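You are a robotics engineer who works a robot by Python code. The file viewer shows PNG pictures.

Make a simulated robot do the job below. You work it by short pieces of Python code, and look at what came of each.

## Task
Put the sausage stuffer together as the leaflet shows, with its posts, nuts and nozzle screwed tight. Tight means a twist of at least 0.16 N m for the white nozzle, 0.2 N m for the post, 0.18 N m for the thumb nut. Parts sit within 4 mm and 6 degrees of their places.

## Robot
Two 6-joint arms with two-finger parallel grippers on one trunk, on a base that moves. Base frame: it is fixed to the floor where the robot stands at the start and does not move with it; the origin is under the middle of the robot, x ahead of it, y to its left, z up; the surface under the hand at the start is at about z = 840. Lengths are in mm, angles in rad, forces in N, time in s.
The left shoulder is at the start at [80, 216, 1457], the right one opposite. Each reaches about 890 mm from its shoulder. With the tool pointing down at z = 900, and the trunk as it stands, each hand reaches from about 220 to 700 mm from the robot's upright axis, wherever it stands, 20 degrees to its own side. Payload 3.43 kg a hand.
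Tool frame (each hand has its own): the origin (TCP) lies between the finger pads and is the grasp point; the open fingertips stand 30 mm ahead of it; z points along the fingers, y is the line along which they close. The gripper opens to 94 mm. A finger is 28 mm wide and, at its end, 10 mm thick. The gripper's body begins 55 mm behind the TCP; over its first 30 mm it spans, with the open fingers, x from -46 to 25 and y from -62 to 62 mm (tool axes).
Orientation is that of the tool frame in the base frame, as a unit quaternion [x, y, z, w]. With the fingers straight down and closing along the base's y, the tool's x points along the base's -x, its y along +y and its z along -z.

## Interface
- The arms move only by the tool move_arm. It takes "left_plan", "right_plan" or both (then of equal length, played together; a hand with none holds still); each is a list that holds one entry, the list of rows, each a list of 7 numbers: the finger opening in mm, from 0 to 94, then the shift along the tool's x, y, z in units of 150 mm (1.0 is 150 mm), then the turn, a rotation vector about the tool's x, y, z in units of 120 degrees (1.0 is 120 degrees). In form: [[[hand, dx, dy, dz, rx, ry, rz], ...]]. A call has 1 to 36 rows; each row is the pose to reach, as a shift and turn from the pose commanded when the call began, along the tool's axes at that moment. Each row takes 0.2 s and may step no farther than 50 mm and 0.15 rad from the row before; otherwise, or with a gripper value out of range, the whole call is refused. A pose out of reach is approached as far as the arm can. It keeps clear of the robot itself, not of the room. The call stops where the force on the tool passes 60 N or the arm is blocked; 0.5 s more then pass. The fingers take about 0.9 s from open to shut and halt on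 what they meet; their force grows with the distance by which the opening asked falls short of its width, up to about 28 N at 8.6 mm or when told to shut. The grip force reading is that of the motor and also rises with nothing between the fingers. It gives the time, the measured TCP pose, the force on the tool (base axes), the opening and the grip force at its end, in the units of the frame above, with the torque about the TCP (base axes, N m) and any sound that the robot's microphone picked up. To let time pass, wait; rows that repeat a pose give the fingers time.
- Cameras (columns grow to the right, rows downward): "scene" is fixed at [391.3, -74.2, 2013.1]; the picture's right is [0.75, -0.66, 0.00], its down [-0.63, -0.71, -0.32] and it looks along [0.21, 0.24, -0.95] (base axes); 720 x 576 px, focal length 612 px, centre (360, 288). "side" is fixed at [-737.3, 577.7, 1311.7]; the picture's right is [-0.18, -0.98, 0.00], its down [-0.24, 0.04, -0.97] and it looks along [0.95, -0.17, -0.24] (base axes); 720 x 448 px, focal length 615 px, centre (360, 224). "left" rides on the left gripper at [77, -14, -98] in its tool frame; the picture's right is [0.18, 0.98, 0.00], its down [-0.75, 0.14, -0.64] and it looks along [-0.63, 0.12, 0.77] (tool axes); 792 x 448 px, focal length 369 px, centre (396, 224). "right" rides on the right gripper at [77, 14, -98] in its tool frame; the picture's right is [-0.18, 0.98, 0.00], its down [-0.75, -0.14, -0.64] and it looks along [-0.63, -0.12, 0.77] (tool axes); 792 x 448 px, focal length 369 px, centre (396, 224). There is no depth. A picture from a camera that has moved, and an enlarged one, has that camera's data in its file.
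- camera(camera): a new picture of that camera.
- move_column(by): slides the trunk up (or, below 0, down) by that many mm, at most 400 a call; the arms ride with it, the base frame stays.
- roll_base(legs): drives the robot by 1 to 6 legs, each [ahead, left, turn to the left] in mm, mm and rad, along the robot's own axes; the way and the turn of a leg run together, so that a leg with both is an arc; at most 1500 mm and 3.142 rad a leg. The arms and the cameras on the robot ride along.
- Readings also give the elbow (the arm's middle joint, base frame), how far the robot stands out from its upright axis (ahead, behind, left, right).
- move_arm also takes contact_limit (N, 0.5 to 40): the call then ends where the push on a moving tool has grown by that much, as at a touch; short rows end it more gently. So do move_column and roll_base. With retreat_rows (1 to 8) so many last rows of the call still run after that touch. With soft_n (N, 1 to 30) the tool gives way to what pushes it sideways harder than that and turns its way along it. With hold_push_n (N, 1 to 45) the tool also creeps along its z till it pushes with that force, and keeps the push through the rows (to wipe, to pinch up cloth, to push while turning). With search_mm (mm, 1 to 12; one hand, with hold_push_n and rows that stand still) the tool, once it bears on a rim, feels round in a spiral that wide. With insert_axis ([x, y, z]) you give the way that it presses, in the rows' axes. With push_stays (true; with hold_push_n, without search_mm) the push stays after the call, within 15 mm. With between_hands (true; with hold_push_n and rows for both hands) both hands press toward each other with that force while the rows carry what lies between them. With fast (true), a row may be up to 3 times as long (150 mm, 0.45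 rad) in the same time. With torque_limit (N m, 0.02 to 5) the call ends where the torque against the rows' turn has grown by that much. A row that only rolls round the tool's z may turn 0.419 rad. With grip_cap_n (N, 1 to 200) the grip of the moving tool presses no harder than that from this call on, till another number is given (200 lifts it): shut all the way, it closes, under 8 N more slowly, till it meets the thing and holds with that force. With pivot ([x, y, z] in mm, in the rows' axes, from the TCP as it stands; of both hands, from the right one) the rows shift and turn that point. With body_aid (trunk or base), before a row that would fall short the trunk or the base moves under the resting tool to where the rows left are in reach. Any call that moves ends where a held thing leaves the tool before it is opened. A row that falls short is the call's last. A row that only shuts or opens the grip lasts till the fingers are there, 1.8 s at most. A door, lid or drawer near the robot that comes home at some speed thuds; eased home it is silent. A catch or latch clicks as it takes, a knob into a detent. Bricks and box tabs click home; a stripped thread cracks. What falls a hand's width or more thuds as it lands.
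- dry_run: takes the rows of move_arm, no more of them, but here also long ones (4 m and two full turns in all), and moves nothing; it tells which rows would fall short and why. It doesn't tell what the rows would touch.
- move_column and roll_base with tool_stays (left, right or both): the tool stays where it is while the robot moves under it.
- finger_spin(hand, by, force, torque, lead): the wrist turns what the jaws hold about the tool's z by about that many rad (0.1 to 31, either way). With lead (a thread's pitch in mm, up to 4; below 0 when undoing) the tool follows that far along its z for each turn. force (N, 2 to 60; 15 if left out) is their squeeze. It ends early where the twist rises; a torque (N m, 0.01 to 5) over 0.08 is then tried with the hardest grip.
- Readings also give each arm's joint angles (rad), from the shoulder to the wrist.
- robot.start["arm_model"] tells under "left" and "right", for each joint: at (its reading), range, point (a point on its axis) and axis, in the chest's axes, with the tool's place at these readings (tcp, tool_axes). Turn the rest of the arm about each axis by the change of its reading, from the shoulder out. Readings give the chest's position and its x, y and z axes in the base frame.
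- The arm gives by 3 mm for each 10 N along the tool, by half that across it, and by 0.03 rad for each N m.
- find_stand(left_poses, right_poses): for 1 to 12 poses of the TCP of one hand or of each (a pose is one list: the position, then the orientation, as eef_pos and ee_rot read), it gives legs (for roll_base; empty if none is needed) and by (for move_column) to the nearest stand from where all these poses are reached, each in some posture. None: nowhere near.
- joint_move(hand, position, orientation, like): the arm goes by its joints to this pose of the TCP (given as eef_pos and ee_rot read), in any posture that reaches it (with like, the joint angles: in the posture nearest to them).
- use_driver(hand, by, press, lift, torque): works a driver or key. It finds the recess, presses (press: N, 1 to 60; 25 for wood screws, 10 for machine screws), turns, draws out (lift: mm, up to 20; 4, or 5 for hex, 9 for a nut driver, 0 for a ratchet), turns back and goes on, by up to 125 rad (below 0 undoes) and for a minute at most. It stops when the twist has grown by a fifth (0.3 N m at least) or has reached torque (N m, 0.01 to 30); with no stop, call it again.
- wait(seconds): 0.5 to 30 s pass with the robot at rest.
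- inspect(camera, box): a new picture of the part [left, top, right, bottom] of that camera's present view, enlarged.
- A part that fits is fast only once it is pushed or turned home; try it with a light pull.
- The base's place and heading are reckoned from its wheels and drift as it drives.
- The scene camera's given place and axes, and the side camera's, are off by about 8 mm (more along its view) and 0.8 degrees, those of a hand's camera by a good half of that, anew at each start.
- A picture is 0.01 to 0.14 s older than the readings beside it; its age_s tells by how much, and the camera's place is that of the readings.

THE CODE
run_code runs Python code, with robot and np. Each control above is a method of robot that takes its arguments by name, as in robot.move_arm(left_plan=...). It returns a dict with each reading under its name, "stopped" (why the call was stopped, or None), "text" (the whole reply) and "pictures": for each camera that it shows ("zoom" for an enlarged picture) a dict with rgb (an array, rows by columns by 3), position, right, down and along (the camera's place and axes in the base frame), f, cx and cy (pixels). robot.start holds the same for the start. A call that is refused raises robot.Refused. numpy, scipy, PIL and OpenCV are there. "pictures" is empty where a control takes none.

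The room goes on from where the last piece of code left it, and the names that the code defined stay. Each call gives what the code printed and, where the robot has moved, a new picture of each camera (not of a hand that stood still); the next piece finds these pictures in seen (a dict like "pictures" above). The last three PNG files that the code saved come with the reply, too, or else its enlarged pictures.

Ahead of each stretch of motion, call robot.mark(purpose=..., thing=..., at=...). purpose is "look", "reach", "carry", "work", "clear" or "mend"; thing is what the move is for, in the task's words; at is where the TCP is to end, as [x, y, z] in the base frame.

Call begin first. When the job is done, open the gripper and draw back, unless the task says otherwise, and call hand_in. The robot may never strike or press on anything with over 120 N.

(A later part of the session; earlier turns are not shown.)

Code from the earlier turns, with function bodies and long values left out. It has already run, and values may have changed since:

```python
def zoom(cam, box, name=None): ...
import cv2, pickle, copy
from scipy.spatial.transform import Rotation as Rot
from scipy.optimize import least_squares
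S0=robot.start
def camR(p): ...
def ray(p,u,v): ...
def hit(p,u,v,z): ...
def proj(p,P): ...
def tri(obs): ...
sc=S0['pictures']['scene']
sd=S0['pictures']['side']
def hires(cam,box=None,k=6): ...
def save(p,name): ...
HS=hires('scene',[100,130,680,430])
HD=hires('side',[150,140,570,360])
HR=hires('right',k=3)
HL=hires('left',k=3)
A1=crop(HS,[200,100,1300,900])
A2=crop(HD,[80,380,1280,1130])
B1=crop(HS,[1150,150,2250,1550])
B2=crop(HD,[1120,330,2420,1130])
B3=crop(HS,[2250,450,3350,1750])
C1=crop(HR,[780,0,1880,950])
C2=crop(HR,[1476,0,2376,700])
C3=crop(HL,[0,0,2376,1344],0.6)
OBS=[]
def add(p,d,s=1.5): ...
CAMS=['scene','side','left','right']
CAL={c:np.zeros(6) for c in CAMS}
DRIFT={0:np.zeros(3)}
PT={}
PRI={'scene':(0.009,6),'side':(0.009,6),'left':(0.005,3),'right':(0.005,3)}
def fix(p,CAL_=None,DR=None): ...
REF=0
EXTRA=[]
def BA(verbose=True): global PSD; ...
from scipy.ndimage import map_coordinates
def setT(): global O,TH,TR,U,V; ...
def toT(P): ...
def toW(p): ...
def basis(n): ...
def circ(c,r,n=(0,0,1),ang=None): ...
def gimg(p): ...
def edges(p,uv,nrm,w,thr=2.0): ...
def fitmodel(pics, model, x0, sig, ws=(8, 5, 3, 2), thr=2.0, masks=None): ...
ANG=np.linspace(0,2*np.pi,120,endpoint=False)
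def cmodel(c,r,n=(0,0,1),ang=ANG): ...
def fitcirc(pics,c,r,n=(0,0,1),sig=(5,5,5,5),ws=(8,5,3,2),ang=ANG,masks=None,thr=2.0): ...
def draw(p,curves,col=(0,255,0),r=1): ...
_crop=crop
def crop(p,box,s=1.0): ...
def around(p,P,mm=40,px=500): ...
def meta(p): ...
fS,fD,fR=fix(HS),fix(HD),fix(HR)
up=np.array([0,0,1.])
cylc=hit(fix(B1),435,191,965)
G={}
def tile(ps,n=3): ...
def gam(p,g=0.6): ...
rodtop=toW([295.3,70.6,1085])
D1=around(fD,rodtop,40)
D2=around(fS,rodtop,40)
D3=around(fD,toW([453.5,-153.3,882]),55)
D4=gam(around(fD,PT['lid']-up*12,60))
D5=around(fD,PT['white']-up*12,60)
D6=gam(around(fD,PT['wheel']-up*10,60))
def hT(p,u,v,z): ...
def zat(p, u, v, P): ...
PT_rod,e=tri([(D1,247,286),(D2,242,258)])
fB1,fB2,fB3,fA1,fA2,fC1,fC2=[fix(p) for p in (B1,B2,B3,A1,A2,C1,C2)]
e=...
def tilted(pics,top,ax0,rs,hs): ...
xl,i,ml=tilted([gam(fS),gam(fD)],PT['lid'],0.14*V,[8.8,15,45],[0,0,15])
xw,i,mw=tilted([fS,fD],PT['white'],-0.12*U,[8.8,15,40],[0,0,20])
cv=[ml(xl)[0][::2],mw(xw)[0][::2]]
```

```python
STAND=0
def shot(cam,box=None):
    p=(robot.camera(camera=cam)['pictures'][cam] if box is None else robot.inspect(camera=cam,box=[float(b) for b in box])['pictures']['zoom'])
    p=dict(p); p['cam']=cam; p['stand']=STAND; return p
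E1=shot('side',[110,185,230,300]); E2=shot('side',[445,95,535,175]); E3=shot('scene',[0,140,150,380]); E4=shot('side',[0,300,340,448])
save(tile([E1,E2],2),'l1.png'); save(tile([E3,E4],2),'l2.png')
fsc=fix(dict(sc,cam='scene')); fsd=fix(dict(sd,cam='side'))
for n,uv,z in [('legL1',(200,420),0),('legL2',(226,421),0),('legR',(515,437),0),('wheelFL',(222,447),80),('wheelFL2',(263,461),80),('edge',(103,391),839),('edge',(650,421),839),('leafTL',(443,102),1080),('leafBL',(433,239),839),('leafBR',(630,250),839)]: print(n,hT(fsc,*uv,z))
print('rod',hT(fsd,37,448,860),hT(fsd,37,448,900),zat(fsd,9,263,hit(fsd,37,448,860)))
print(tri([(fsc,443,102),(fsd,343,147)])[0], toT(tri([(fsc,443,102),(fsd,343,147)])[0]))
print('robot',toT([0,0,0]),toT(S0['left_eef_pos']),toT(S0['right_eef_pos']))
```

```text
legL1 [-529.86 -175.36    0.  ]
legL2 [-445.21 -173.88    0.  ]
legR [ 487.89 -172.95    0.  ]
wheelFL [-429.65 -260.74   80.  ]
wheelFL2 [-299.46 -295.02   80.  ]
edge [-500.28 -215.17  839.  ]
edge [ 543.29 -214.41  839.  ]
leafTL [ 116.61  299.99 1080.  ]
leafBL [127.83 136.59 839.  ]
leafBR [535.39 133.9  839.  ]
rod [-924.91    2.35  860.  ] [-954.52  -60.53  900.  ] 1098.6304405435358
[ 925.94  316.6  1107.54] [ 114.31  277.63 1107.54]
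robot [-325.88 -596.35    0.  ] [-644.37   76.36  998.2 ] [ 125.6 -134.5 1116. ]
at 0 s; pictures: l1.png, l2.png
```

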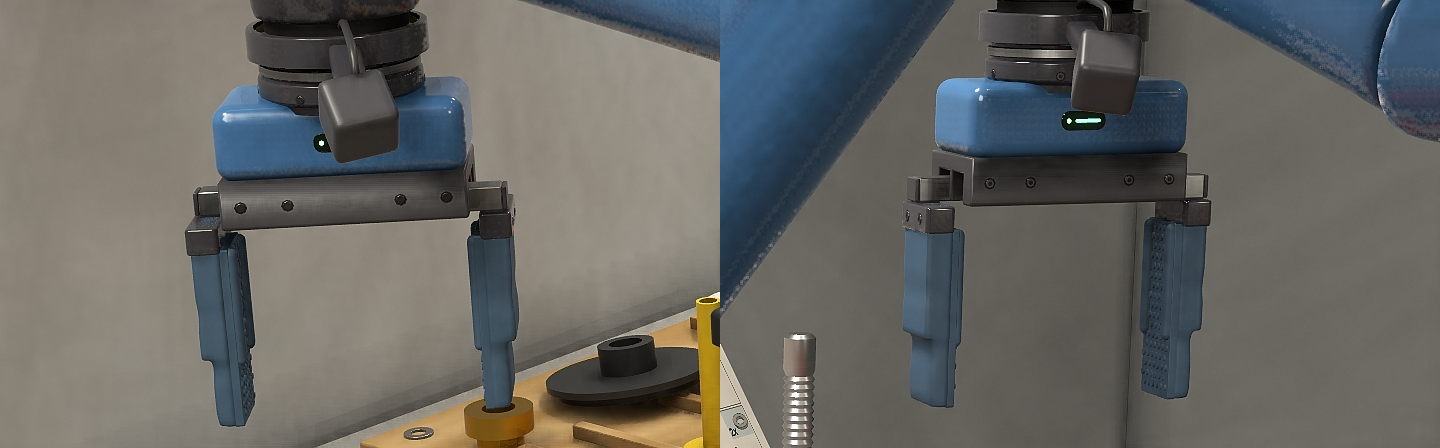

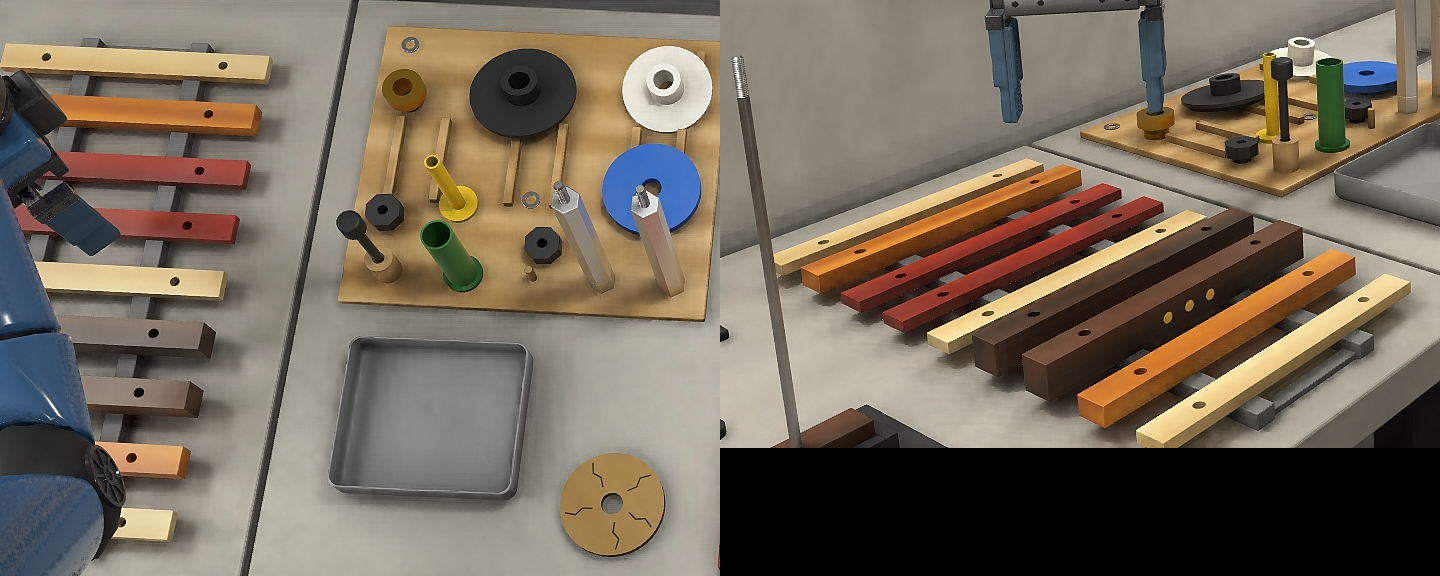

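```python
def score_map(p,P,Tn,R):
    g=gimg(p); uv=proj(p,P); t=proj(p,P+0.05*Tn)-uv; t/=np.linalg.norm(t,axis=1)[:,None]+1e-12; n=np.c_[-t[:,1],t[:,0]]
    H,W=g.shape[:2]; x0,y0=np.clip(uv.min(0)-R-4,0,[W-3,H-3]).astype(int); x1,y1=np.clip(uv.max(0)+R+5,[x0+3,y0+3],[W,H]).astype(int)
    sub=cv2.GaussianBlur(g[y0:y1,x0:x1],(0,0),1.0); gx=cv2.Sobel(sub,cv2.CV_32F,1,0)/8; gy=cv2.Sobel(sub,cv2.CV_32F,0,1)/8
    sh=np.arange(-R,R+1); S=np.zeros((len(sh),len(sh)))
    for (u,v),(a,b) in zip(uv,n):
        xi=np.clip((u-x0+sh).astype(int),0,sub.shape[1]-1); yi=np.clip((v-y0+sh).astype(int),0,sub.shape[0]-1)
        X=gx[np.ix_(yi,xi)]; Y=gy[np.ix_(yi,xi)]
        S+=np.sqrt(np.maximum(np.linalg.norm(X*a+Y*b,axis=-1)-np.linalg.norm(-X*b+Y*a,axis=-1),0))
    j,i=np.unravel_index(np.argmax(S),S.shape); return np.array([sh[i],sh[j]],float),S.max()/len(uv)
def find_rings(p,c,rs,n=(0,0,1),mm=4,ang=ANG,thr=1.0,hs=None):
    # p: corrected picture. rs: radii (hs: depth of each below c). Returns the pixel of c.
    c=np.asarray(c,float); n=np.asarray(n,float); hs=[0]*len(rs) if hs is None else hs
    d=(c-p['position'])@p['along']; k=p['f']/d
    def model(x):
        cc=c+x[0]*p['right']+x[1]*p['down']; M=[cmodel(cc-n*h,r*(1+x[2]/100),n,ang) for r,h in zip(rs,hs)]
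        return np.vstack([m[0] for m in M]),np.vstack([m[1] for m in M])
    s,q=score_map(p,*model([0,0,0]),int(max(3,mm*k)))
    x,i=fitmodel([p],model,[s[0]/k,s[1]/k,0],[3,3,1],ws=(3,2,2),thr=thr)
    cc=c+x[0]*p['right']+x[1]*p['down']; i.update(q=round(float(q),1),shift=np.round(x[:2],2),scale=round(float(x[2]),1),ppm=round(float(k),1))
    return proj(p,cc),i,model(x)[0]
LM={'studL':[4.0],'studR':[4.0],'bar1':[5.0],'bar2':[5.0],'barc':[13.2],'sock':[12,5.1],'brass':[17.9,8.7],'blue':[42.4,8.85],'nut1':[4.4],'nut2':[4.4],'yel':[4.7,6.2],'w1':[8,4.3],'w2':[8,4.3],'earR':[6],'earL':[6],'lid':[9.4,15.95],'white':[8.9,14.95],'grn':[11.5,13.0]}
LN={'lid':np.r_[xl[3:5],1]/np.linalg.norm(np.r_[xl[3:5],1]),'white':np.r_[xw[3:5],1]/np.linalg.norm(np.r_[xw[3:5],1])}
def observe(p,names,mm=4,commit=True,s=0.5,vis=None,replace=True):
    global OBS
    f=fix(p); m=meta(p); tiles=[]
    for n in names:
        uv,i,P=find_rings(f,PT[n],LM[n],LN.get(n,(0,0,1)),mm)
        ok=i['inl']>0.6 and i['n']>60
        print(p['cam'],n,i,'' if ok else 'REJECT')
        if commit and ok:
            if replace: OBS[:]=[o for o in OBS if not(o[1]==n and o[0]['cam']==p['cam'] and o[0].get('stand')==p.get('stand') and np.allclose(o[0]['position'],p['position'],atol=0.3))]
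            OBS.append((m,n,uv[0],uv[1],max(s,0.06*i['ppm'])))
        tiles.append(draw(around(f,PT[n],max(LM[n])+8,240),[P[::4]],r=0.8))
    return tiles
xs=dict(x1r=(222,65),x1l=(47,57),x2r=(208,114),x3r=(199,170),x4r=(187,225),x5r=(175,282),x6r=(153,333))
xd=dict(x1r=(277,175),x1l=(103,242),x2r=(314,185),x2l=(136,259),x3r=(356,202),x3l=(181,276),x4r=(397,216),x5r=(440,230),x6r=(485,229))
xl_=dict(x1r=(839,485),x1l=(1163,340),x2r=(790,434),x2l=(1143,259),x3r=(728,354),x3l=(1101,143),x4r=(656,268),x5r=(567,162),x6r=(440,40))
add(E3,xs,1.0); add(E4,xd,1.0); add(C3,xl_,1.5)
BA()
PT['earL']=hit(fix(B1),234,350,843); PT['earR']=hit(fix(B1),631,342,843)
OBS[:]=[o for o in OBS if o[1]!='earR']
for n in xl_: LM[n]=[4.0]
T_=observe(HS,[n for n in LM if n[0]!='x' and n!='sock'],3)
T_+=observe(HD,[n for n in LM if n[0]!='x' and n[:3]!='ear'],3)
T_+=observe(HR,['studR','bar1','bar2','barc','sock','earR'],4)
T_+=observe(HL,list(xl_),3)
save(tile(T_,8),'l1.png')
```

```text
rms 0.3791274029286684 bad []
scene [ 0.28 -0.08  0.04] [ 2.78  0.26 -2.79] +- [0.2  0.16 0.16] [3.71 4.03 2.97]
side [-0.07  0.15  0.34] [1.19 3.55 2.9 ] +- [0.16 0.16 0.13] [3.76 3.88 3.6 ]
left [0.02 0.11 0.14] [ 1.43 -2.32 -3.59] +- [0.25 0.25 0.2 ] [2.34 2.5  2.55]
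right [ 0.   -0.32  0.19] [0.9  1.99 2.58] +- [0.21 0.21 0.17] [2.35 2.43 2.48]
scene studL {'n': 120, 'inl': 1.0, 'med': 0.1, 'q': 6.8, 'shift': array([0.21, 0.11]), 'scale': -0.3, 'ppm': 3.2} 
scene studR {'n': 120, 'inl': 1.0, 'med': 0.16, 'q': 6.2, 'shift': array([0.09, 0.11]), 'scale': -0.4, 'ppm': 3.2} 
scene bar1 {'n': 120, 'inl': 1.0, 'med': 0.11, 'q': 5.0, 'shift': array([-0.23,  0.3 ]), 'scale': 0.2, 'ppm': 3.0} 
scene bar2 {'n': 120, 'inl': 1.0, 'med': 0.11, 'q': 4.8, 'shift': array([-0.2 ,  0.05]), 'scale': 0.6, 'ppm': 3.1} 
scene barc {'n': 120, 'inl': 0.95, 'med': 0.22, 'q': 4.4, 'shift': array([-0.15,  0.03]), 'scale': 0.1, 'ppm': 3.1} 
scene brass {'n': 240, 'inl': 1.0, 'med': 0.1, 'q': 3.6, 'shift': array([0.44, 0.2 ]), 'scale': -0.0, 'ppm': 2.8} 
scene blue {'n': 223, 'inl': 0.86, 'med': 0.18, 'q': 4.3, 'shift': array([-0.27,  0.39]), 'scale': -0.0, 'ppm': 2.9} 
scene nut1 {'n': 120, 'inl': 1.0, 'med': 0.22, 'q': 4.5, 'shift': array([0.09, 0.3 ]), 'scale': 2.0, 'ppm': 2.9} 
scene nut2 {'n': 120, 'inl': 1.0, 'med': 0.15, 'q': 4.5, 'shift': array([-0.18,  0.04]), 'scale': 1.5, 'ppm': 2.9} 
scene yel {'n': 240, 'inl': 1.0, 'med': 0.2, 'q': 5.8, 'shift': array([0.02, 0.02]), 'scale': 1.8, 'ppm': 3.1} 
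scene w1 {'n': 240, 'inl': 0.93, 'med': 0.19, 'q': 3.7, 'shift': array([0.02, 0.26]), 'scale': -0.2, 'ppm': 2.8} 
scene w2 {'n': 240, 'inl': 0.93, 'med': 0.15, 'q': 3.4, 'shift': array([-0.26, -0.01]), 'scale': 0.0, 'ppm': 2.9} 
scene earR {'n': 120, 'inl': 1.0, 'med': 0.15, 'q': 6.1, 'shift': array([0.23, 0.35]), 'scale': 1.1, 'ppm': 2.8} 
scene earL {'n': 120, 'inl': 1.0, 'med': 0.11, 'q': 5.6, 'shift': array([0.13, 0.42]), 'scale': 0.8, 'ppm': 2.8} 
scene lid {'n': 240, 'inl': 1.0, 'med': 0.09, 'q': 3.2, 'shift': array([0.2 , 0.19]), 'scale': -0.1, 'ppm': 2.9} 
scene white {'n': 240, 'inl': 1.0, 'med': 0.07, 'q': 5.8, 'shift': array([0.29, 0.26]), 'scale': -0.1, 'ppm': 2.9} 
scene grn {'n': 240, 'inl': 0.97, 'med': 0.23, 'q': 4.4, 'shift': array([-0.04,  0.12]), 'scale': -2.0, 'ppm': 3.1} 
side studL {'n': 120, 'inl': 0.89, 'med': 0.26, 'q': 3.6, 'shift': array([0.37, 1.71]), 'scale': 0.4, 'ppm': 2.6} 
side studR {'n': 120, 'inl': 0.82, 'med': 0.17, 'q': 3.0, 'shift': array([ 0.37, -0.2 ]), 'scale': -0.0, 'ppm': 2.4} 
side bar1 {'n': 120, 'inl': 0.99, 'med': 0.09, 'q': 4.4, 'shift': array([0.36, 0.28]), 'scale': -4.7, 'ppm': 2.2} 
side bar2 {'n': 120, 'inl': 1.0, 'med': 0.13, 'q': 4.5, 'shift': array([ 0.14, -0.  ]), 'scale': -5.3, 'ppm': 2.3} 
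side barc {'n': 120, 'inl': 1.0, 'med': 0.14, 'q': 4.8, 'shift': array([0.13, 0.41]), 'scale': -1.4, 'ppm': 2.2} 
side sock {'n': 240, 'inl': 0.97, 'med': 0.1, 'q': 4.7, 'shift': array([0.12, 0.39]), 'scale': -0.8, 'ppm': 2.4} 
side brass {'n': 224, 'inl': 0.88, 'med': 0.15, 'q': 3.4, 'shift': array([0.06, 0.22]), 'scale': -0.1, 'ppm': 2.9} 
side blue {'n': 202, 'inl': 0.94, 'med': 0.1, 'q': 4.8, 'shift': array([0.12, 0.29]), 'scale': -0.0, 'ppm': 2.6} 
side nut1 {'n': 120, 'inl': 1.0, 'med': 0.1, 'q': 4.3, 'shift': array([0.13, 0.12]), 'scale': -2.9, 'ppm': 3.0} 
side nut2 {'n': 120, 'inl': 1.0, 'med': 0.1, 'q': 4.8, 'shift': array([-0.09,  0.02]), 'scale': -4.2, 'ppm': 2.8} 
side yel {'n': 240, 'inl': 0.72, 'med': 0.38, 'q': 5.1, 'shift': array([ 0.15, -0.34]), 'scale': -0.7, 'ppm': 2.9} 
side w1 {'n': 240, 'inl': 0.75, 'med': 0.4, 'q': 3.7, 'shift': array([0.1, 1.4]), 'scale': 0.4, 'ppm': 2.8} 
side w2 {'n': 240, 'inl': 0.69, 'med': 0.47, 'q': 3.7, 'shift': array([0.  , 1.07]), 'scale': 2.1, 'ppm': 2.8} 
side lid {'n': 240, 'inl': 0.98, 'med': 0.08, 'q': 4.6, 'shift': array([-0.16,  0.53]), 'scale': -0.4, 'ppm': 2.7} 
side white {'n': 240, 'inl': 1.0, 'med': 0.07, 'q': 7.6, 'shift': array([0.09, 0.41]), 'scale': -0.1, 'ppm': 2.5} 
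side grn {'n': 240, 'inl': 0.73, 'med': 0.45, 'q': 5.6, 'shift': array([-0.09,  0.21]), 'scale': -2.7, 'ppm': 3.0} 
right studR {'n': 120, 'inl': 1.0, 'med': 0.09, 'q': 7.8, 'shift': array([0.21, 0.22]), 'scale': 0.0, 'ppm': 3.8} 
right bar1 {'n': 120, 'inl': 0.99, 'med': 0.07, 'q': 4.9, 'shift': array([0.14, 0.26]), 'scale': -1.1, 'ppm': 2.5} 
right bar2 {'n': 120, 'inl': 1.0, 'med': 0.08, 'q': 4.4, 'shift': array([ 0.24, -0.04]), 'scale': -0.7, 'ppm': 2.8} 
right barc {'n': 120, 'inl': 1.0, 'med': 0.11, 'q': 4.4, 'shift': array([0.3, 0.1]), 'scale': -0.2, 'ppm': 2.7} 
right sock {'n': 240, 'inl': 1.0, 'med': 0.08, 'q': 5.8, 'shift': array([0.13, 0.18]), 'scale': -0.2, 'ppm': 3.5} 
right earR {'n': 120, 'inl': 1.0, 'med': 0.14, 'q': 4.0, 'shift': array([0.97, 0.99]), 'scale': 0.3, 'ppm': 2.7} 
left x1r {'n': 120, 'inl': 1.0, 'med': 0.1, 'q': 7.2, 'shift': array([-0.09, -0.25]), 'scale': 0.1, 'ppm': 3.2} 
left x1l {'n': 120, 'inl': 1.0, 'med': 0.09, 'q': 7.1, 'shift': array([ 0.2, -0. ]), 'scale': 0.7, 'ppm': 3.8} 
left x2r {'n': 120, 'inl': 1.0, 'med': 0.12, 'q': 6.1, 'shift': array([-0.36,  0.7 ]), 'scale': 0.9, 'ppm': 3.5} 
left x2l {'n': 120, 'inl': 1.0, 'med': 0.12, 'q': 6.2, 'shift': array([0.3 , 0.46]), 'scale': 3.8, 'ppm': 4.2} 
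left x3r {'n': 120, 'inl': 1.0, 'med': 0.13, 'q': 5.5, 'shift': array([0.42, 0.11]), 'scale': 0.5, 'ppm': 3.8} 
left x3l {'n': 120, 'inl': 0.97, 'med': 0.16, 'q': 5.0, 'shift': array([0.02, 0.19]), 'scale': 2.8, 'ppm': 4.7} 
left x4r {'n': 120, 'inl': 1.0, 'med': 0.2, 'q': 5.1, 'shift': array([0.16, 0.25]), 'scale': 2.1, 'ppm': 4.2} 
left x5r {'n': 120, 'inl': 1.0, 'med': 0.12, 'q': 7.1, 'shift': array([0.14, 0.35]), 'scale': 1.8, 'ppm': 4.6} 
left x6r {'n': 120, 'inl': 1.0, 'med': 0.26, 'q': 5.1, 'shift': array([-0.12,  0.36]), 'scale': 3.6, 'ppm': 5.5}
at 0 s; pictures: l1.png
```

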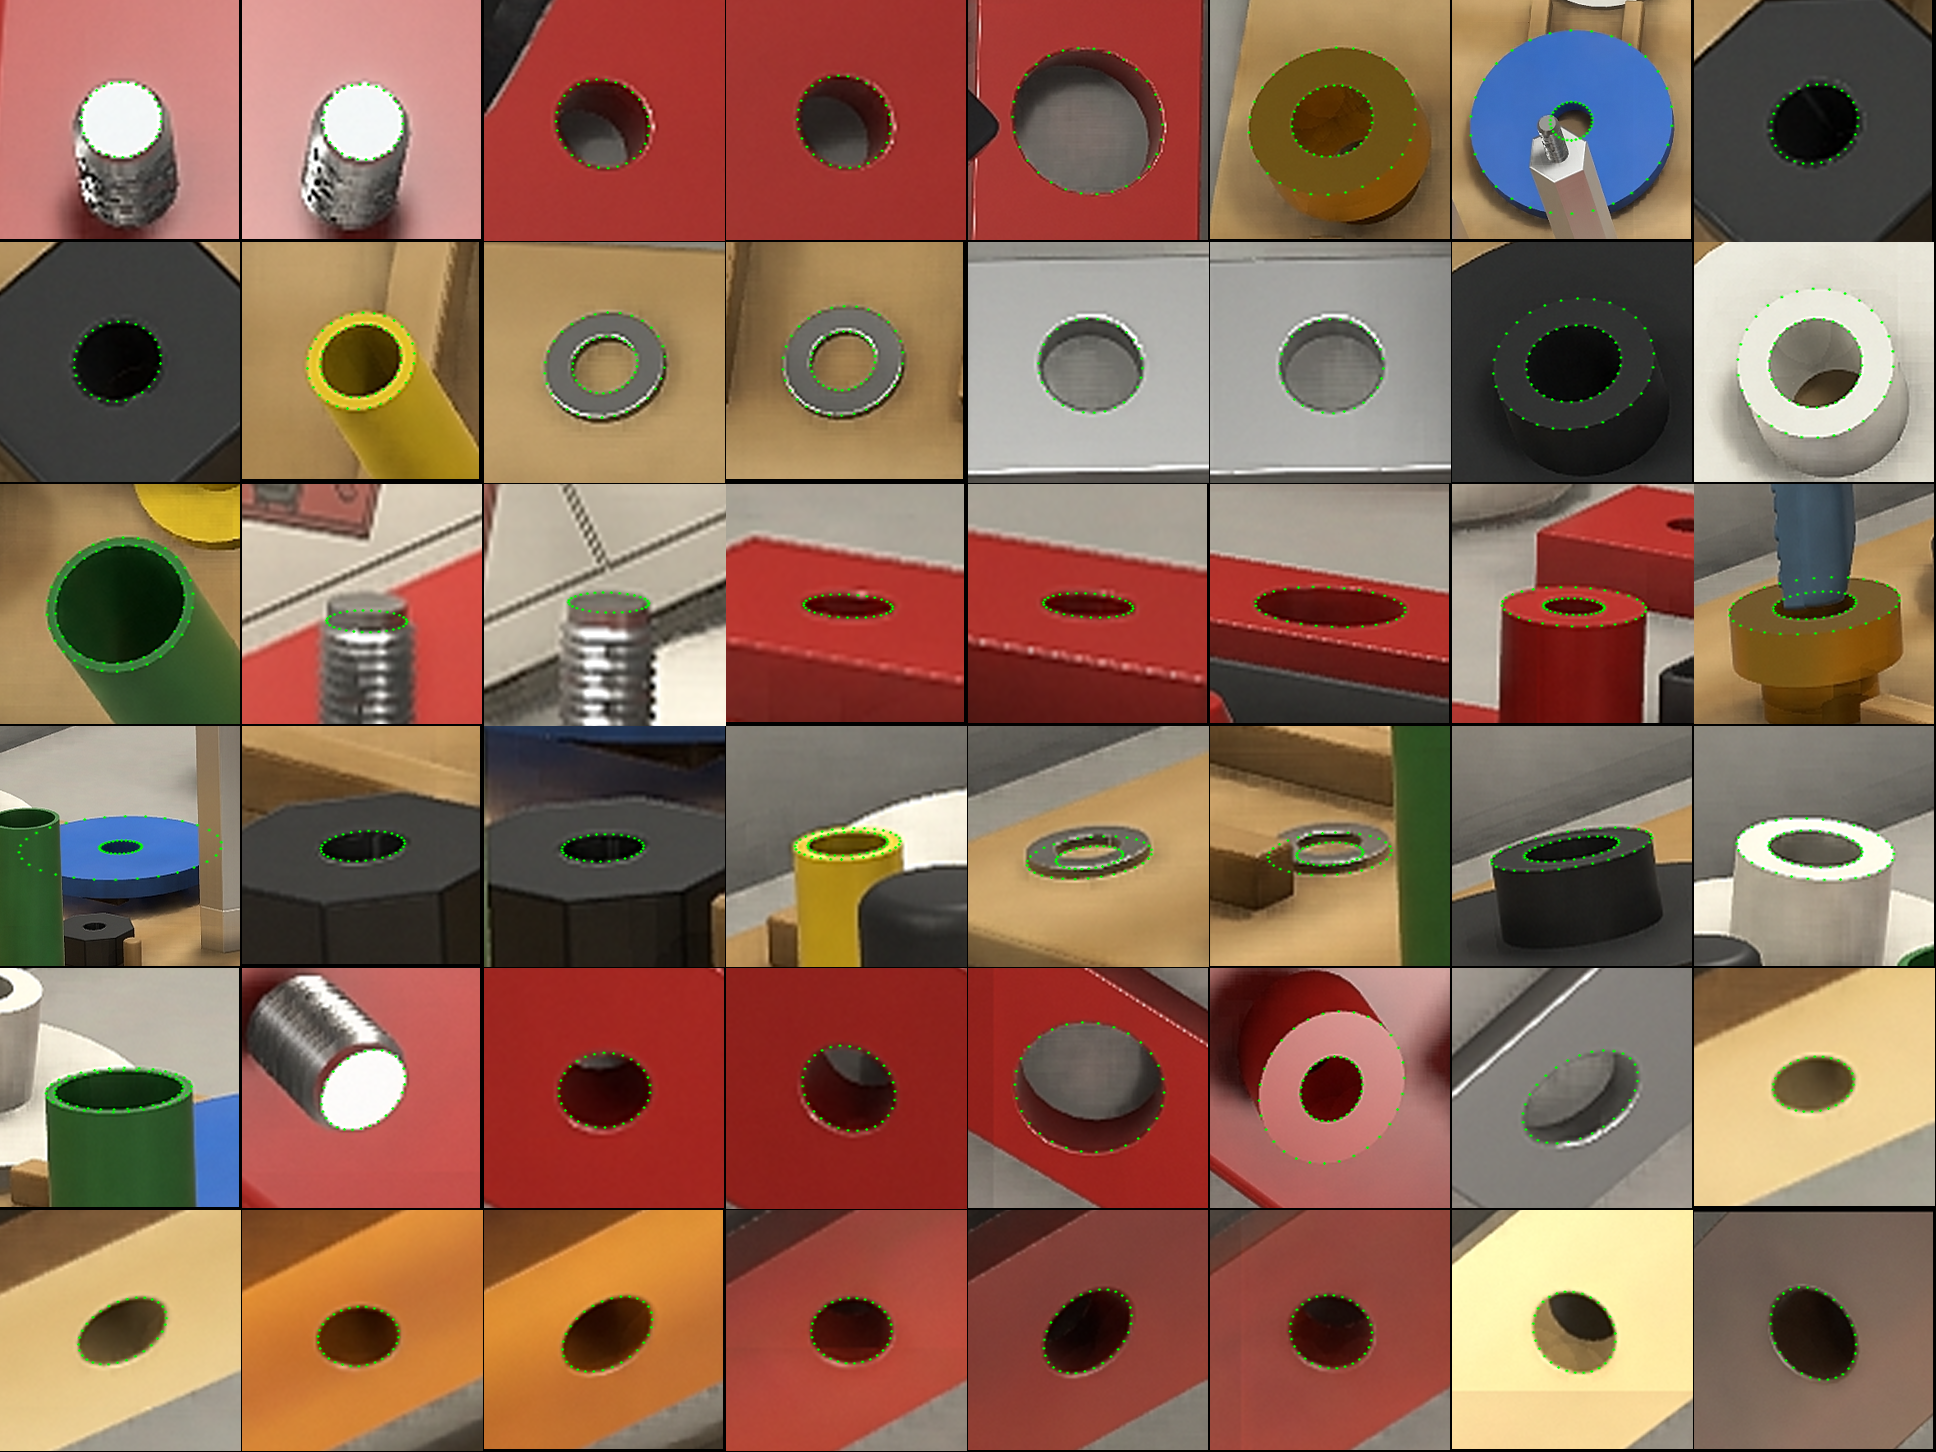

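```python
OBS[:]=[o for o in OBS if not(o[0]['cam']=='side' and o[1] in('studL','w1','w2'))]
add(A2,dict(w1=(130,556),w2=(690,528))); add(B2,dict(studL=(348,286.5)),1.0)
BA()
def tool(r,h): return np.array(r[h+'_eef_pos'],float),Rot.from_quat(r[h+'_ee_rot']).as_matrix()
for h in('left','right'):
    P,R=tool(S0,h); p=S0['pictures'][h]; print(h,S0[h+'_ee_rot'],(p['position']-P)@R, np.round(R.T@camR(p),4).T.tolist())
F1=shot('right',[200,140,332,215]); F2=shot('right',[490,95,622,170]); F3=shot('left',[200,120,332,195]); F4=shot('left',[460,160,592,235])
def tipw(h,s):
    P,R=tool(S0,h); return [P+R@np.array([x,s*47.15,z]) for x,z in [(-14,30),(-10,30),(0,30),(10,30),(14,30),(14,20),(-14,20),(14,10),(-14,10),(14,0),(-14,0)]]
save(tile([gam(draw(fix(p),tipw(h,1)+tipw(h,-1),r=2)) for p,h in[(F1,'right'),(F2,'right'),(F3,'left'),(F4,'left')]],2),'l1.png')
```

```text
rms 0.402566520112491 bad []
scene [ 0.33 -0.11  0.06] [ 3.36  1.02 -3.24] +- [0.15 0.12 0.15] [3.09 3.32 2.58]
side [-0.09  0.12  0.39] [1.19 2.92 2.51] +- [0.12 0.16 0.1 ] [3.63 3.16 2.86]
left [-0.07  0.12  0.17] [ 1.99 -2.46 -3.92] +- [0.23 0.24 0.19] [2.26 2.44 2.53]
right [ 0.08 -0.28  0.22] [0.76 2.17 3.25] +- [0.15 0.17 0.15] [2.27 2.29 2.45]
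left [0.0, 1.0, 0.0, -0.001] [ 77.   -14.5  -97.65] [[0.1834, 0.983, 0.0007], [-0.7528, 0.1408, -0.643], [-0.6322, 0.1174, 0.7658]]
right [0.0, 1.0, 0.001, 0.0] [ 76.4   14.7  -98.47] [[-0.1839, 0.9829, 0.0021], [-0.7537, -0.1396, -0.6423], [-0.631, -0.1197, 0.7665]]
at 0 s; pictures: l1.png
```

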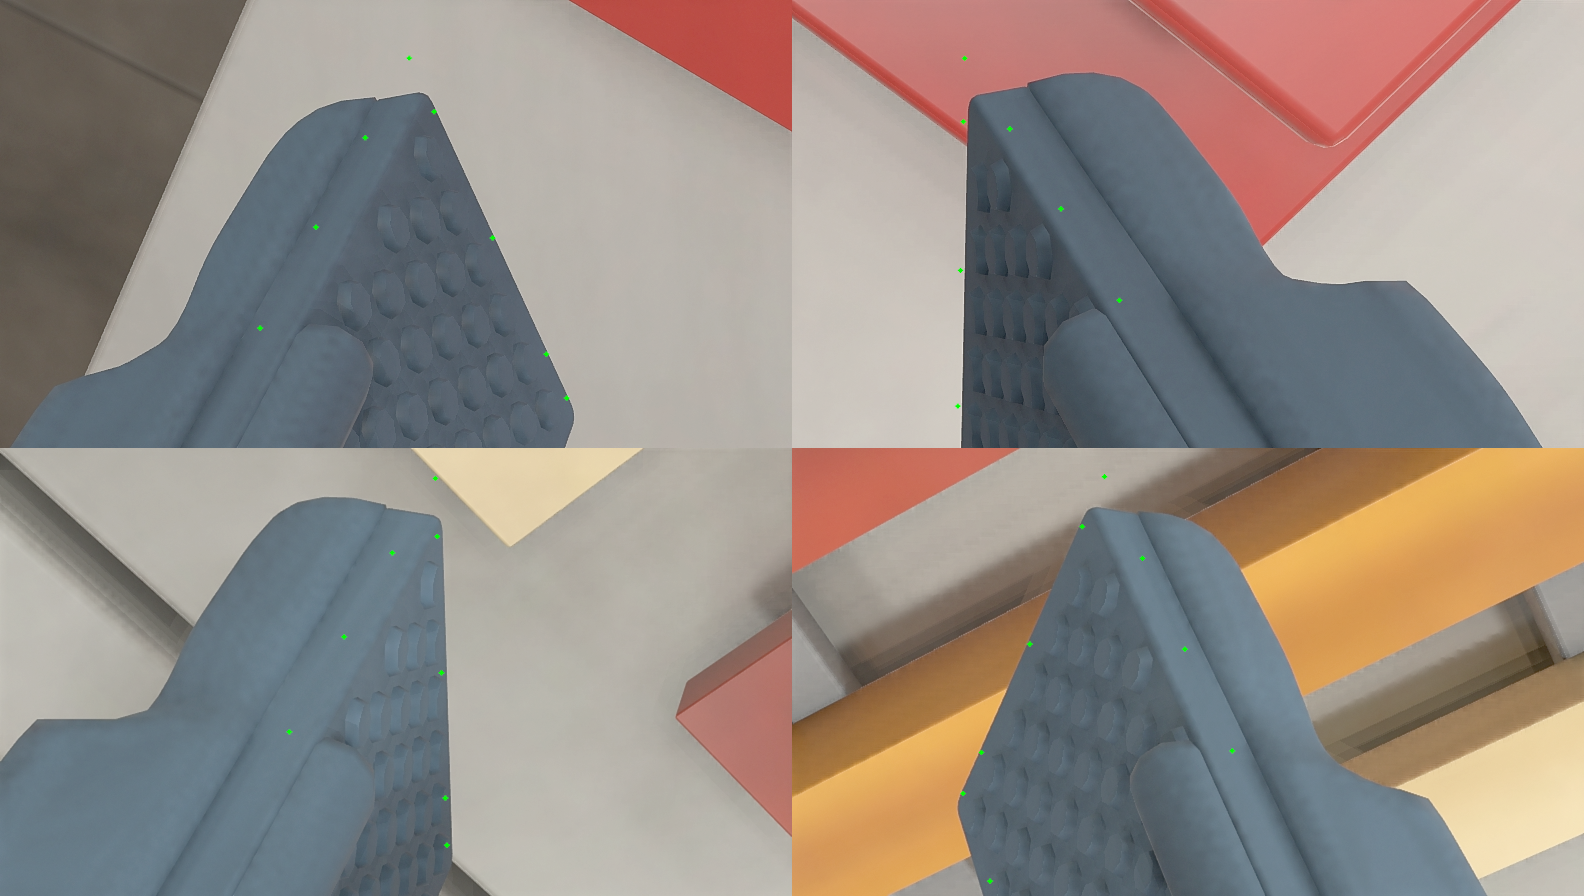

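```python
def mount(h):
    s=1 if h=='right' else -1; az=np.radians(10.585)*s; pt=np.radians(39.92)
    rad=np.array([np.cos(az),np.sin(az),0]); z=np.array([0,0,1.])
    al=-np.sin(pt)*rad+np.cos(pt)*z; rt=np.cross(z,rad); return 78*rad+np.array([0,0,-98.1]),np.array([rt,np.cross(al,rt),al]).T
def toolcam(p):
    t,M=mount(p['cam']); R=camR(p)@M.T; return np.array(p['position'])-R@t,R
for h in('left','right'): 
    P,R=toolcam(dict(S0['pictures'][h],cam=h)); print(P,Rot.from_matrix(R).as_quat().round(4).tolist())
TOBS=[] # (meta, fn(params)->tool point, u, v, sigma, (P,R,stand))
GP=np.array([14,15,45,25,-63.]); GPS=np.array([0.3,10,10,10,10])
def tadd(p,h,fn,u,v,s,pose=None):
    pose=toolcam(p) if pose is None else pose
    TOBS.append((dict(meta(p),_R=camR(p)),fn,u,v,s,pose,p['stand']))
def tipf(sx,sy,w=47.15): return lambda g:np.array([sx*g[0],sy*w,30])
for p,sx,sy,u,v in[(F1,1,-1,429,92),(F1,-1,-1,577,412),(F2,1,1,177,97),(F3,1,-1,442,69),(F3,-1,-1,452,414),(F4,1,1,298,59),(F4,-1,1,165,355)]: tadd(p,p['cam'],tipf(sx,sy),u,v,4)
def scf(i): return lambda g:np.array([g[1],[g[2],g[3],-g[3],-g[2]][i],g[4]])
pL=toolcam(HL); pR=toolcam(HR); r0=dict(S0['pictures']['right'],cam='right',stand=0)
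for i in range(4):
    tadd(E1,'left',scf(i),*[(240,208),(288,205),(401,200),(447,197)][i],1.0,pL)
    tadd(E2,'right',scf(i),*[(269,183),(310,182),(409,180),(449,179)][i],1.0,pR)
    tadd(C3,'left',scf(i),*[(1085,666),(934,651),(523,611),(335,593)][i],3)
    tadd(r0,'right',scf(i),*[(622,307),(501,321),(244,349),(151,359)][i],2)
C0=np.array([650,200,0.])
def drf(s,DR=None):
    d=(DRIFT if DR is None else DR)[s]; Q=Rot.from_rotvec([0,0,d[2]]).as_matrix(); return Q,C0-Q@C0+[d[0],d[1],0]
from scipy.sparse import lil_matrix
def BA(verbose=True):
    global GP,PSD
    cnt={}
    for o in OBS: cnt[o[1]]=cnt.get(o[1],0)+1
    names=sorted(n for n in cnt if cnt[n]>=2); ni={n:i for i,n in enumerate(names)}
    obs=[o for o in OBS if o[1] in ni]
    for n in names:
        if n not in PT: PT[n]=tri([(fix(o[0]),o[2],o[3]) for o in obs if o[1]==n])[0]
    st=[s for s in DRIFT if s!=REF]; sti={s:i+1 for i,s in enumerate(st)}; sti[REF]=0
    ms=[o[0] for o in obs]+[t[0] for t in TOBS]; no=len(obs)
    Rn=np.array([camR(m) for m in ms]); Pn=np.array([m['position'] for m in ms]); ci=np.array([CAMS.index(m['cam']) for m in ms])
    si=np.array([sti[m['stand']] if m['cam'] in('left','right') else 0 for m in ms])
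    K=np.array([[m['f'],m['cx'],m['cy']] for m in ms]); UV=np.array([o[2:4] for o in obs]+[t[2:4] for t in TOBS],float); SG=np.array([o[4] for o in obs]+[t[4] for t in TOBS])
    ix=np.array([ni[o[1]] for o in obs]); tsi=np.array([sti[t[6]] for t in TOBS]); tP=np.array([t[5][0] for t in TOBS]); tR=np.array([t[5][1] for t in TOBS])
    k1=24+3*len(st); k2=k1+5; G0=np.array([14,15,45,25,-63.])
    x0=np.r_[np.concatenate([CAL[c] for c in CAMS]),np.concatenate([DRIFT[s] for s in st]) if st else [],GP,np.concatenate([PT[n] for n in names])]
    pri=np.concatenate([[PRI[c][0]]*3+[PRI[c][1]]*3 for c in CAMS]+[[20,20,0.03]]*len(st))
    def res(x):
        cal=x[:24].reshape(4,6); dr=np.vstack([np.zeros(3),x[24:k1].reshape(-1,3)]); g=x[k1:k2]; X=x[k2:].reshape(-1,3)
        Q=Rot.from_rotvec(dr*[0,0,1]).as_matrix(); tt=C0-Q@C0+dr*[1,1,0]
        Xt=tP+np.einsum('nij,nj->ni',tR,np.array([t[1](g) for t in TOBS])); Xt=np.einsum('nij,nj->ni',Q[tsi],Xt)+tt[tsi]
        W=np.vstack([X[ix],Xt]); W=np.einsum('nji,nj->ni',Q[si],W-tt[si])
        Y=np.einsum('nji,nj->ni',Rn,W-Pn)-cal[ci,3:]; Y=np.einsum('nji,nj->ni',Rot.from_rotvec(cal[:,:3]).as_matrix()[ci],Y)
        r=[((K[:,1:]+K[:,:1]*Y[:,:2]/Y[:,2:]-UV)/SG[:,None]).ravel(),x[:k1]/pri,(g-G0)/GPS]
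        D=dict(zip(names,X))
        for e in EXTRA: r.append(np.atleast_1d(e(D)))
        return np.concatenate(r)
    sc_=np.r_[np.tile([1e-3]*3+[1]*3,4),np.tile([1,1,1e-3],len(st)),np.ones(5+3*len(names))]
    s=least_squares(res,x0,x_scale=sc_,loss='soft_l1',f_scale=2.0); x=s.x
    for i,c in enumerate(CAMS): CAL[c]=x[6*i:6*i+6].copy()
    for i,k in enumerate(st): DRIFT[k]=x[24+3*i:27+3*i].copy()
    GP=x[k1:k2].copy(); PT.update({n:p.copy() for n,p in zip(names,x[k2:].reshape(-1,3))})
    sdv=np.sqrt(np.diag(np.linalg.inv(s.jac.T@s.jac))); PSD=dict(zip(names,sdv[k2:].reshape(-1,3)))
    if verbose:
        r=res(x)[:2*len(ms)].reshape(-1,2); nm=[o[1] for o in obs]+['@']*len(TOBS)
        print('rms %.2f'%np.sqrt(np.mean(r**2)),'bad',[(ms[k]['cam'],nm[k],k,np.round(r[k],1).tolist()) for k in range(len(ms)) if np.hypot(*r[k])>3])
        for i,c in enumerate(CAMS): print(c,np.degrees(CAL[c][:3]),CAL[c][3:],'+-',np.degrees(sdv[6*i:6*i+3]),sdv[6*i+3:6*i+6])
        for k in st: print('drift',k,DRIFT[k][:2],np.degrees(DRIFT[k][2]).round(3))
        print('grip',GP)
    return names
BA(); setT()
for n in ['studL','studR','sock','bar1','bar2','earR','w1','w2','blue','nut1','nut2']: print(n,PT[n],toT(PT[n]),PSD[n])
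```

```text
[242.86 703.27 997.88] [0.0002, 1.0, -0.0002, -0.0001]
[ 646.     14.34 1116.43] [0.0001, 1.0, -0.0001, 0.0002]
rms 0.40 bad []
scene [ 0.3  -0.13  0.08] [ 2.81  2.37 -4.8 ] +- [0.12 0.08 0.04] [1.65 2.26 0.85]
side [-0.04  0.18  0.42] [ 1.01  4.74 -0.05] +- [0.08 0.06 0.06] [1.42 1.68 1.  ]
left [-0.06  0.15  0.25] [ 1.83 -4.07 -5.76] +- [0.16 0.1  0.09] [0.26 0.42 0.37]
right [ 0.18 -0.5   0.1 ] [0.95 1.47 2.06] +- [0.11 0.08 0.05] [0.22 0.32 0.36]
grip [ 13.46  23.2   39.41  21.61 -62.62]
studL [602.02 245.11 919.94] [-70.01  -0.   919.94] [0.48 0.32 0.5 ]
studR [701.78 146.85 920.07] [ 70.01  -0.   920.07] [0.47 0.34 0.46]
sock [673.94  78.67 882.25] [ 98.03 -68.11 882.25] [0.51 0.35 0.47]
bar1 [827.93   1.64 850.21] [261.79 -14.92 850.21] [0.71 0.47 0.53]
bar2 [725.82 -94.07 850.25] [ 256.21 -154.77  850.25] [0.66 0.47 0.51]
earR [822.88 297.83 842.99] [ 50.34 192.54 842.99] [0.77 0.58 1.14]
w1 [539.82 716.94 846.98] [-445.43  292.49  846.98] [0.64 0.5  0.7 ]
w2 [528.22 521.34 847.03] [-316.43  145.01  847.03] [0.56 0.37 0.68]
blue [611.54 453.85 861.83] [-209.71  155.39  861.83] [0.55 0.34 0.56]
nut1 [425.21 589.48 863.87] [-437.63  121.26  863.87] [0.55 0.27 0.48]
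nut2 [509.   474.27 863.92] [-297.09   97.98  863.92] [0.53 0.29 0.48]
at 0 s; pictures: none, as the robot has not moved
```

```python
AM=S0['arm_model']; JI=[0,1,3,4,5,6]
def FK(h,q):
    m=AM[h]; R=np.eye(3); t=np.zeros(3); pts=[]; ax=[]
    for k,j in enumerate(JI):
        p=np.array(m['point'][j]); a=np.array(m['axis'][j]); a=a/np.linalg.norm(a)
        pts.append(R@p+t); ax.append(R@a)
        Q=Rot.from_rotvec(a*(q[k]-m['at'][j])).as_matrix(); t=t+R@(p-Q@p); R=R@Q
    return R@np.array(m['tcp'])+t,R@np.array(m['tool_axes']).T,np.array(pts),np.array(ax)
LIM={h:np.array(AM[h]['range'])[JI] for h in AM}
def IK(h,P,R,q0,ch):
    # ch=(chest pos, heading); returns joints, error
    Q=Rot.from_rotvec([0,0,ch[1]]).as_matrix(); P=Q.T@(P-ch[0]); R=Q.T@R; q=np.array(q0,float)
    for it in range(60):
        p,r,pts,ax=FK(h,q); e=np.r_[P-p,200*Rot.from_matrix(R@r.T).as_rotvec()]
        if np.linalg.norm(e)<0.05: break
        J=np.vstack([np.cross(ax,p-pts).T,200*ax.T]); d=np.linalg.solve(J.T@J+25*np.eye(6),J.T@e)
        d*=min(1,0.3/np.abs(d).max()); q=q+d; q[2]=max(q[2],0.25)
    return q,np.linalg.norm(e),pts@Q.T+ch[0]
def marg(h,q): 
    m=np.minimum(q-LIM[h][:,0],LIM[h][:,1]-q); m[2]=min(m[2],q[2]-0.25); return m
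def ori(yaw,tilt=0):
    # yaw (deg): where the tool's -x points, from V towards the left; tilt (deg): fingers swing that way
    return (Rot.from_rotvec([0,0,TH+np.radians(yaw)])*Rot.from_rotvec([0,-np.radians(tilt),0])*Rot.from_quat([0,1,0,0])).as_matrix()
def stand(u,v,rot,z=1509): return (toW([u,v,z]),TH-np.radians(rot))
QH={'left':np.array([0,0.6,1.2,0,-1.8,0]),'right':np.array([0,0.6,1.2,0,-1.8,0])}
def zrange(h,p,R,st):
    ok=[]
    for z in range(1509,1100,-25):
        q,e,_=IK(h,toW(p),R,QH[h],stand(*st,z)); m=marg(h,q)
        if e<1 and m.min()>0.0 and q[2]>0.42: ok.append((z,round(float(m[4]),2)))
    return (ok[0],ok[-1][0]) if ok else None
st=(-258,-537,34.2)
ch=stand(*st); print(ch, [toT(ch[0]+Rot.from_rotvec([0,0,ch[1]]).apply([79.7,s*215.6,0])) for s in(1,-1)])
for n,h,p,R in [('tray','right',(173,-106,873),ori(0)),('trayP','right',(0,-114,890),ori(0)),('cyl','left',(-16,142,955),ori(0)),('cylP','left',(0,-45,1045),ori(0)),
 ('post','left',(-245,73,990),ori(-30)),('postP','left',(-70,0,1078),ori(-30)),('postP2','left',(70,0,1078),ori(-30)),('noz','right',(453,-153,915),ori(-40)),('nozP','right',(0,-125,923),ori(0,90)),
 ('pist','right',(296,71,1030),ori(-25,45)),('pistP','right',(0,0,1225),ori(0,45)),('pistP2','right',(0,0,1095),ori(0,45)),('blue','left',(-209,155,885),ori(0,15)),('discP','left',(0,0,1190),ori(-48,20)),('discP0','left',(0,0,1190),ori(-48,0)),
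 ('bar','right',(259,-85,871),ori(-90)),('barP','right',(0,0,1180),ori(0)),('w1','left',(-445,292,876),ori(0)),('w1P','left',(70,0,1132),ori(-40))]:
    print(n,zrange(h,p,R,st))
```

```text
(array([  91.26,   -5.54, 1509.  ]), np.float64(0.19605095564614794)) [array([-391.52, -349.9 , 1509.  ]), array([ -34.88, -592.27, 1509.  ])]
tray ((1484, 0.74), 1284)
trayP ((1509, 0.62), 1334)
cyl ((1434, 0.58), 1259)
cylP ((1509, 0.14), 1459)
post ((1509, 0.24), 1434)
postP ((1509, 0.02), 1509)
postP2 ((1509, 0.23), 1434)
noz ((1284, 0.41), 1134)
nozP ((1459, 1.54), 1109)
pist ((1484, 1.38), 1109)
pistP ((1509, 0.52), 1284)
pistP2 ((1509, 0.89), 1159)
blue ((1509, 0.93), 1209)
discP ((1509, 0.06), 1509)
discP0 None
bar ((1409, 0.66), 1209)
barP ((1509, 0.01), 1509)
w1 ((1284, 0.46), 1109)
w1P ((1509, 0.09), 1484)
at 0 s; pictures: none, as the robot has not moved
```

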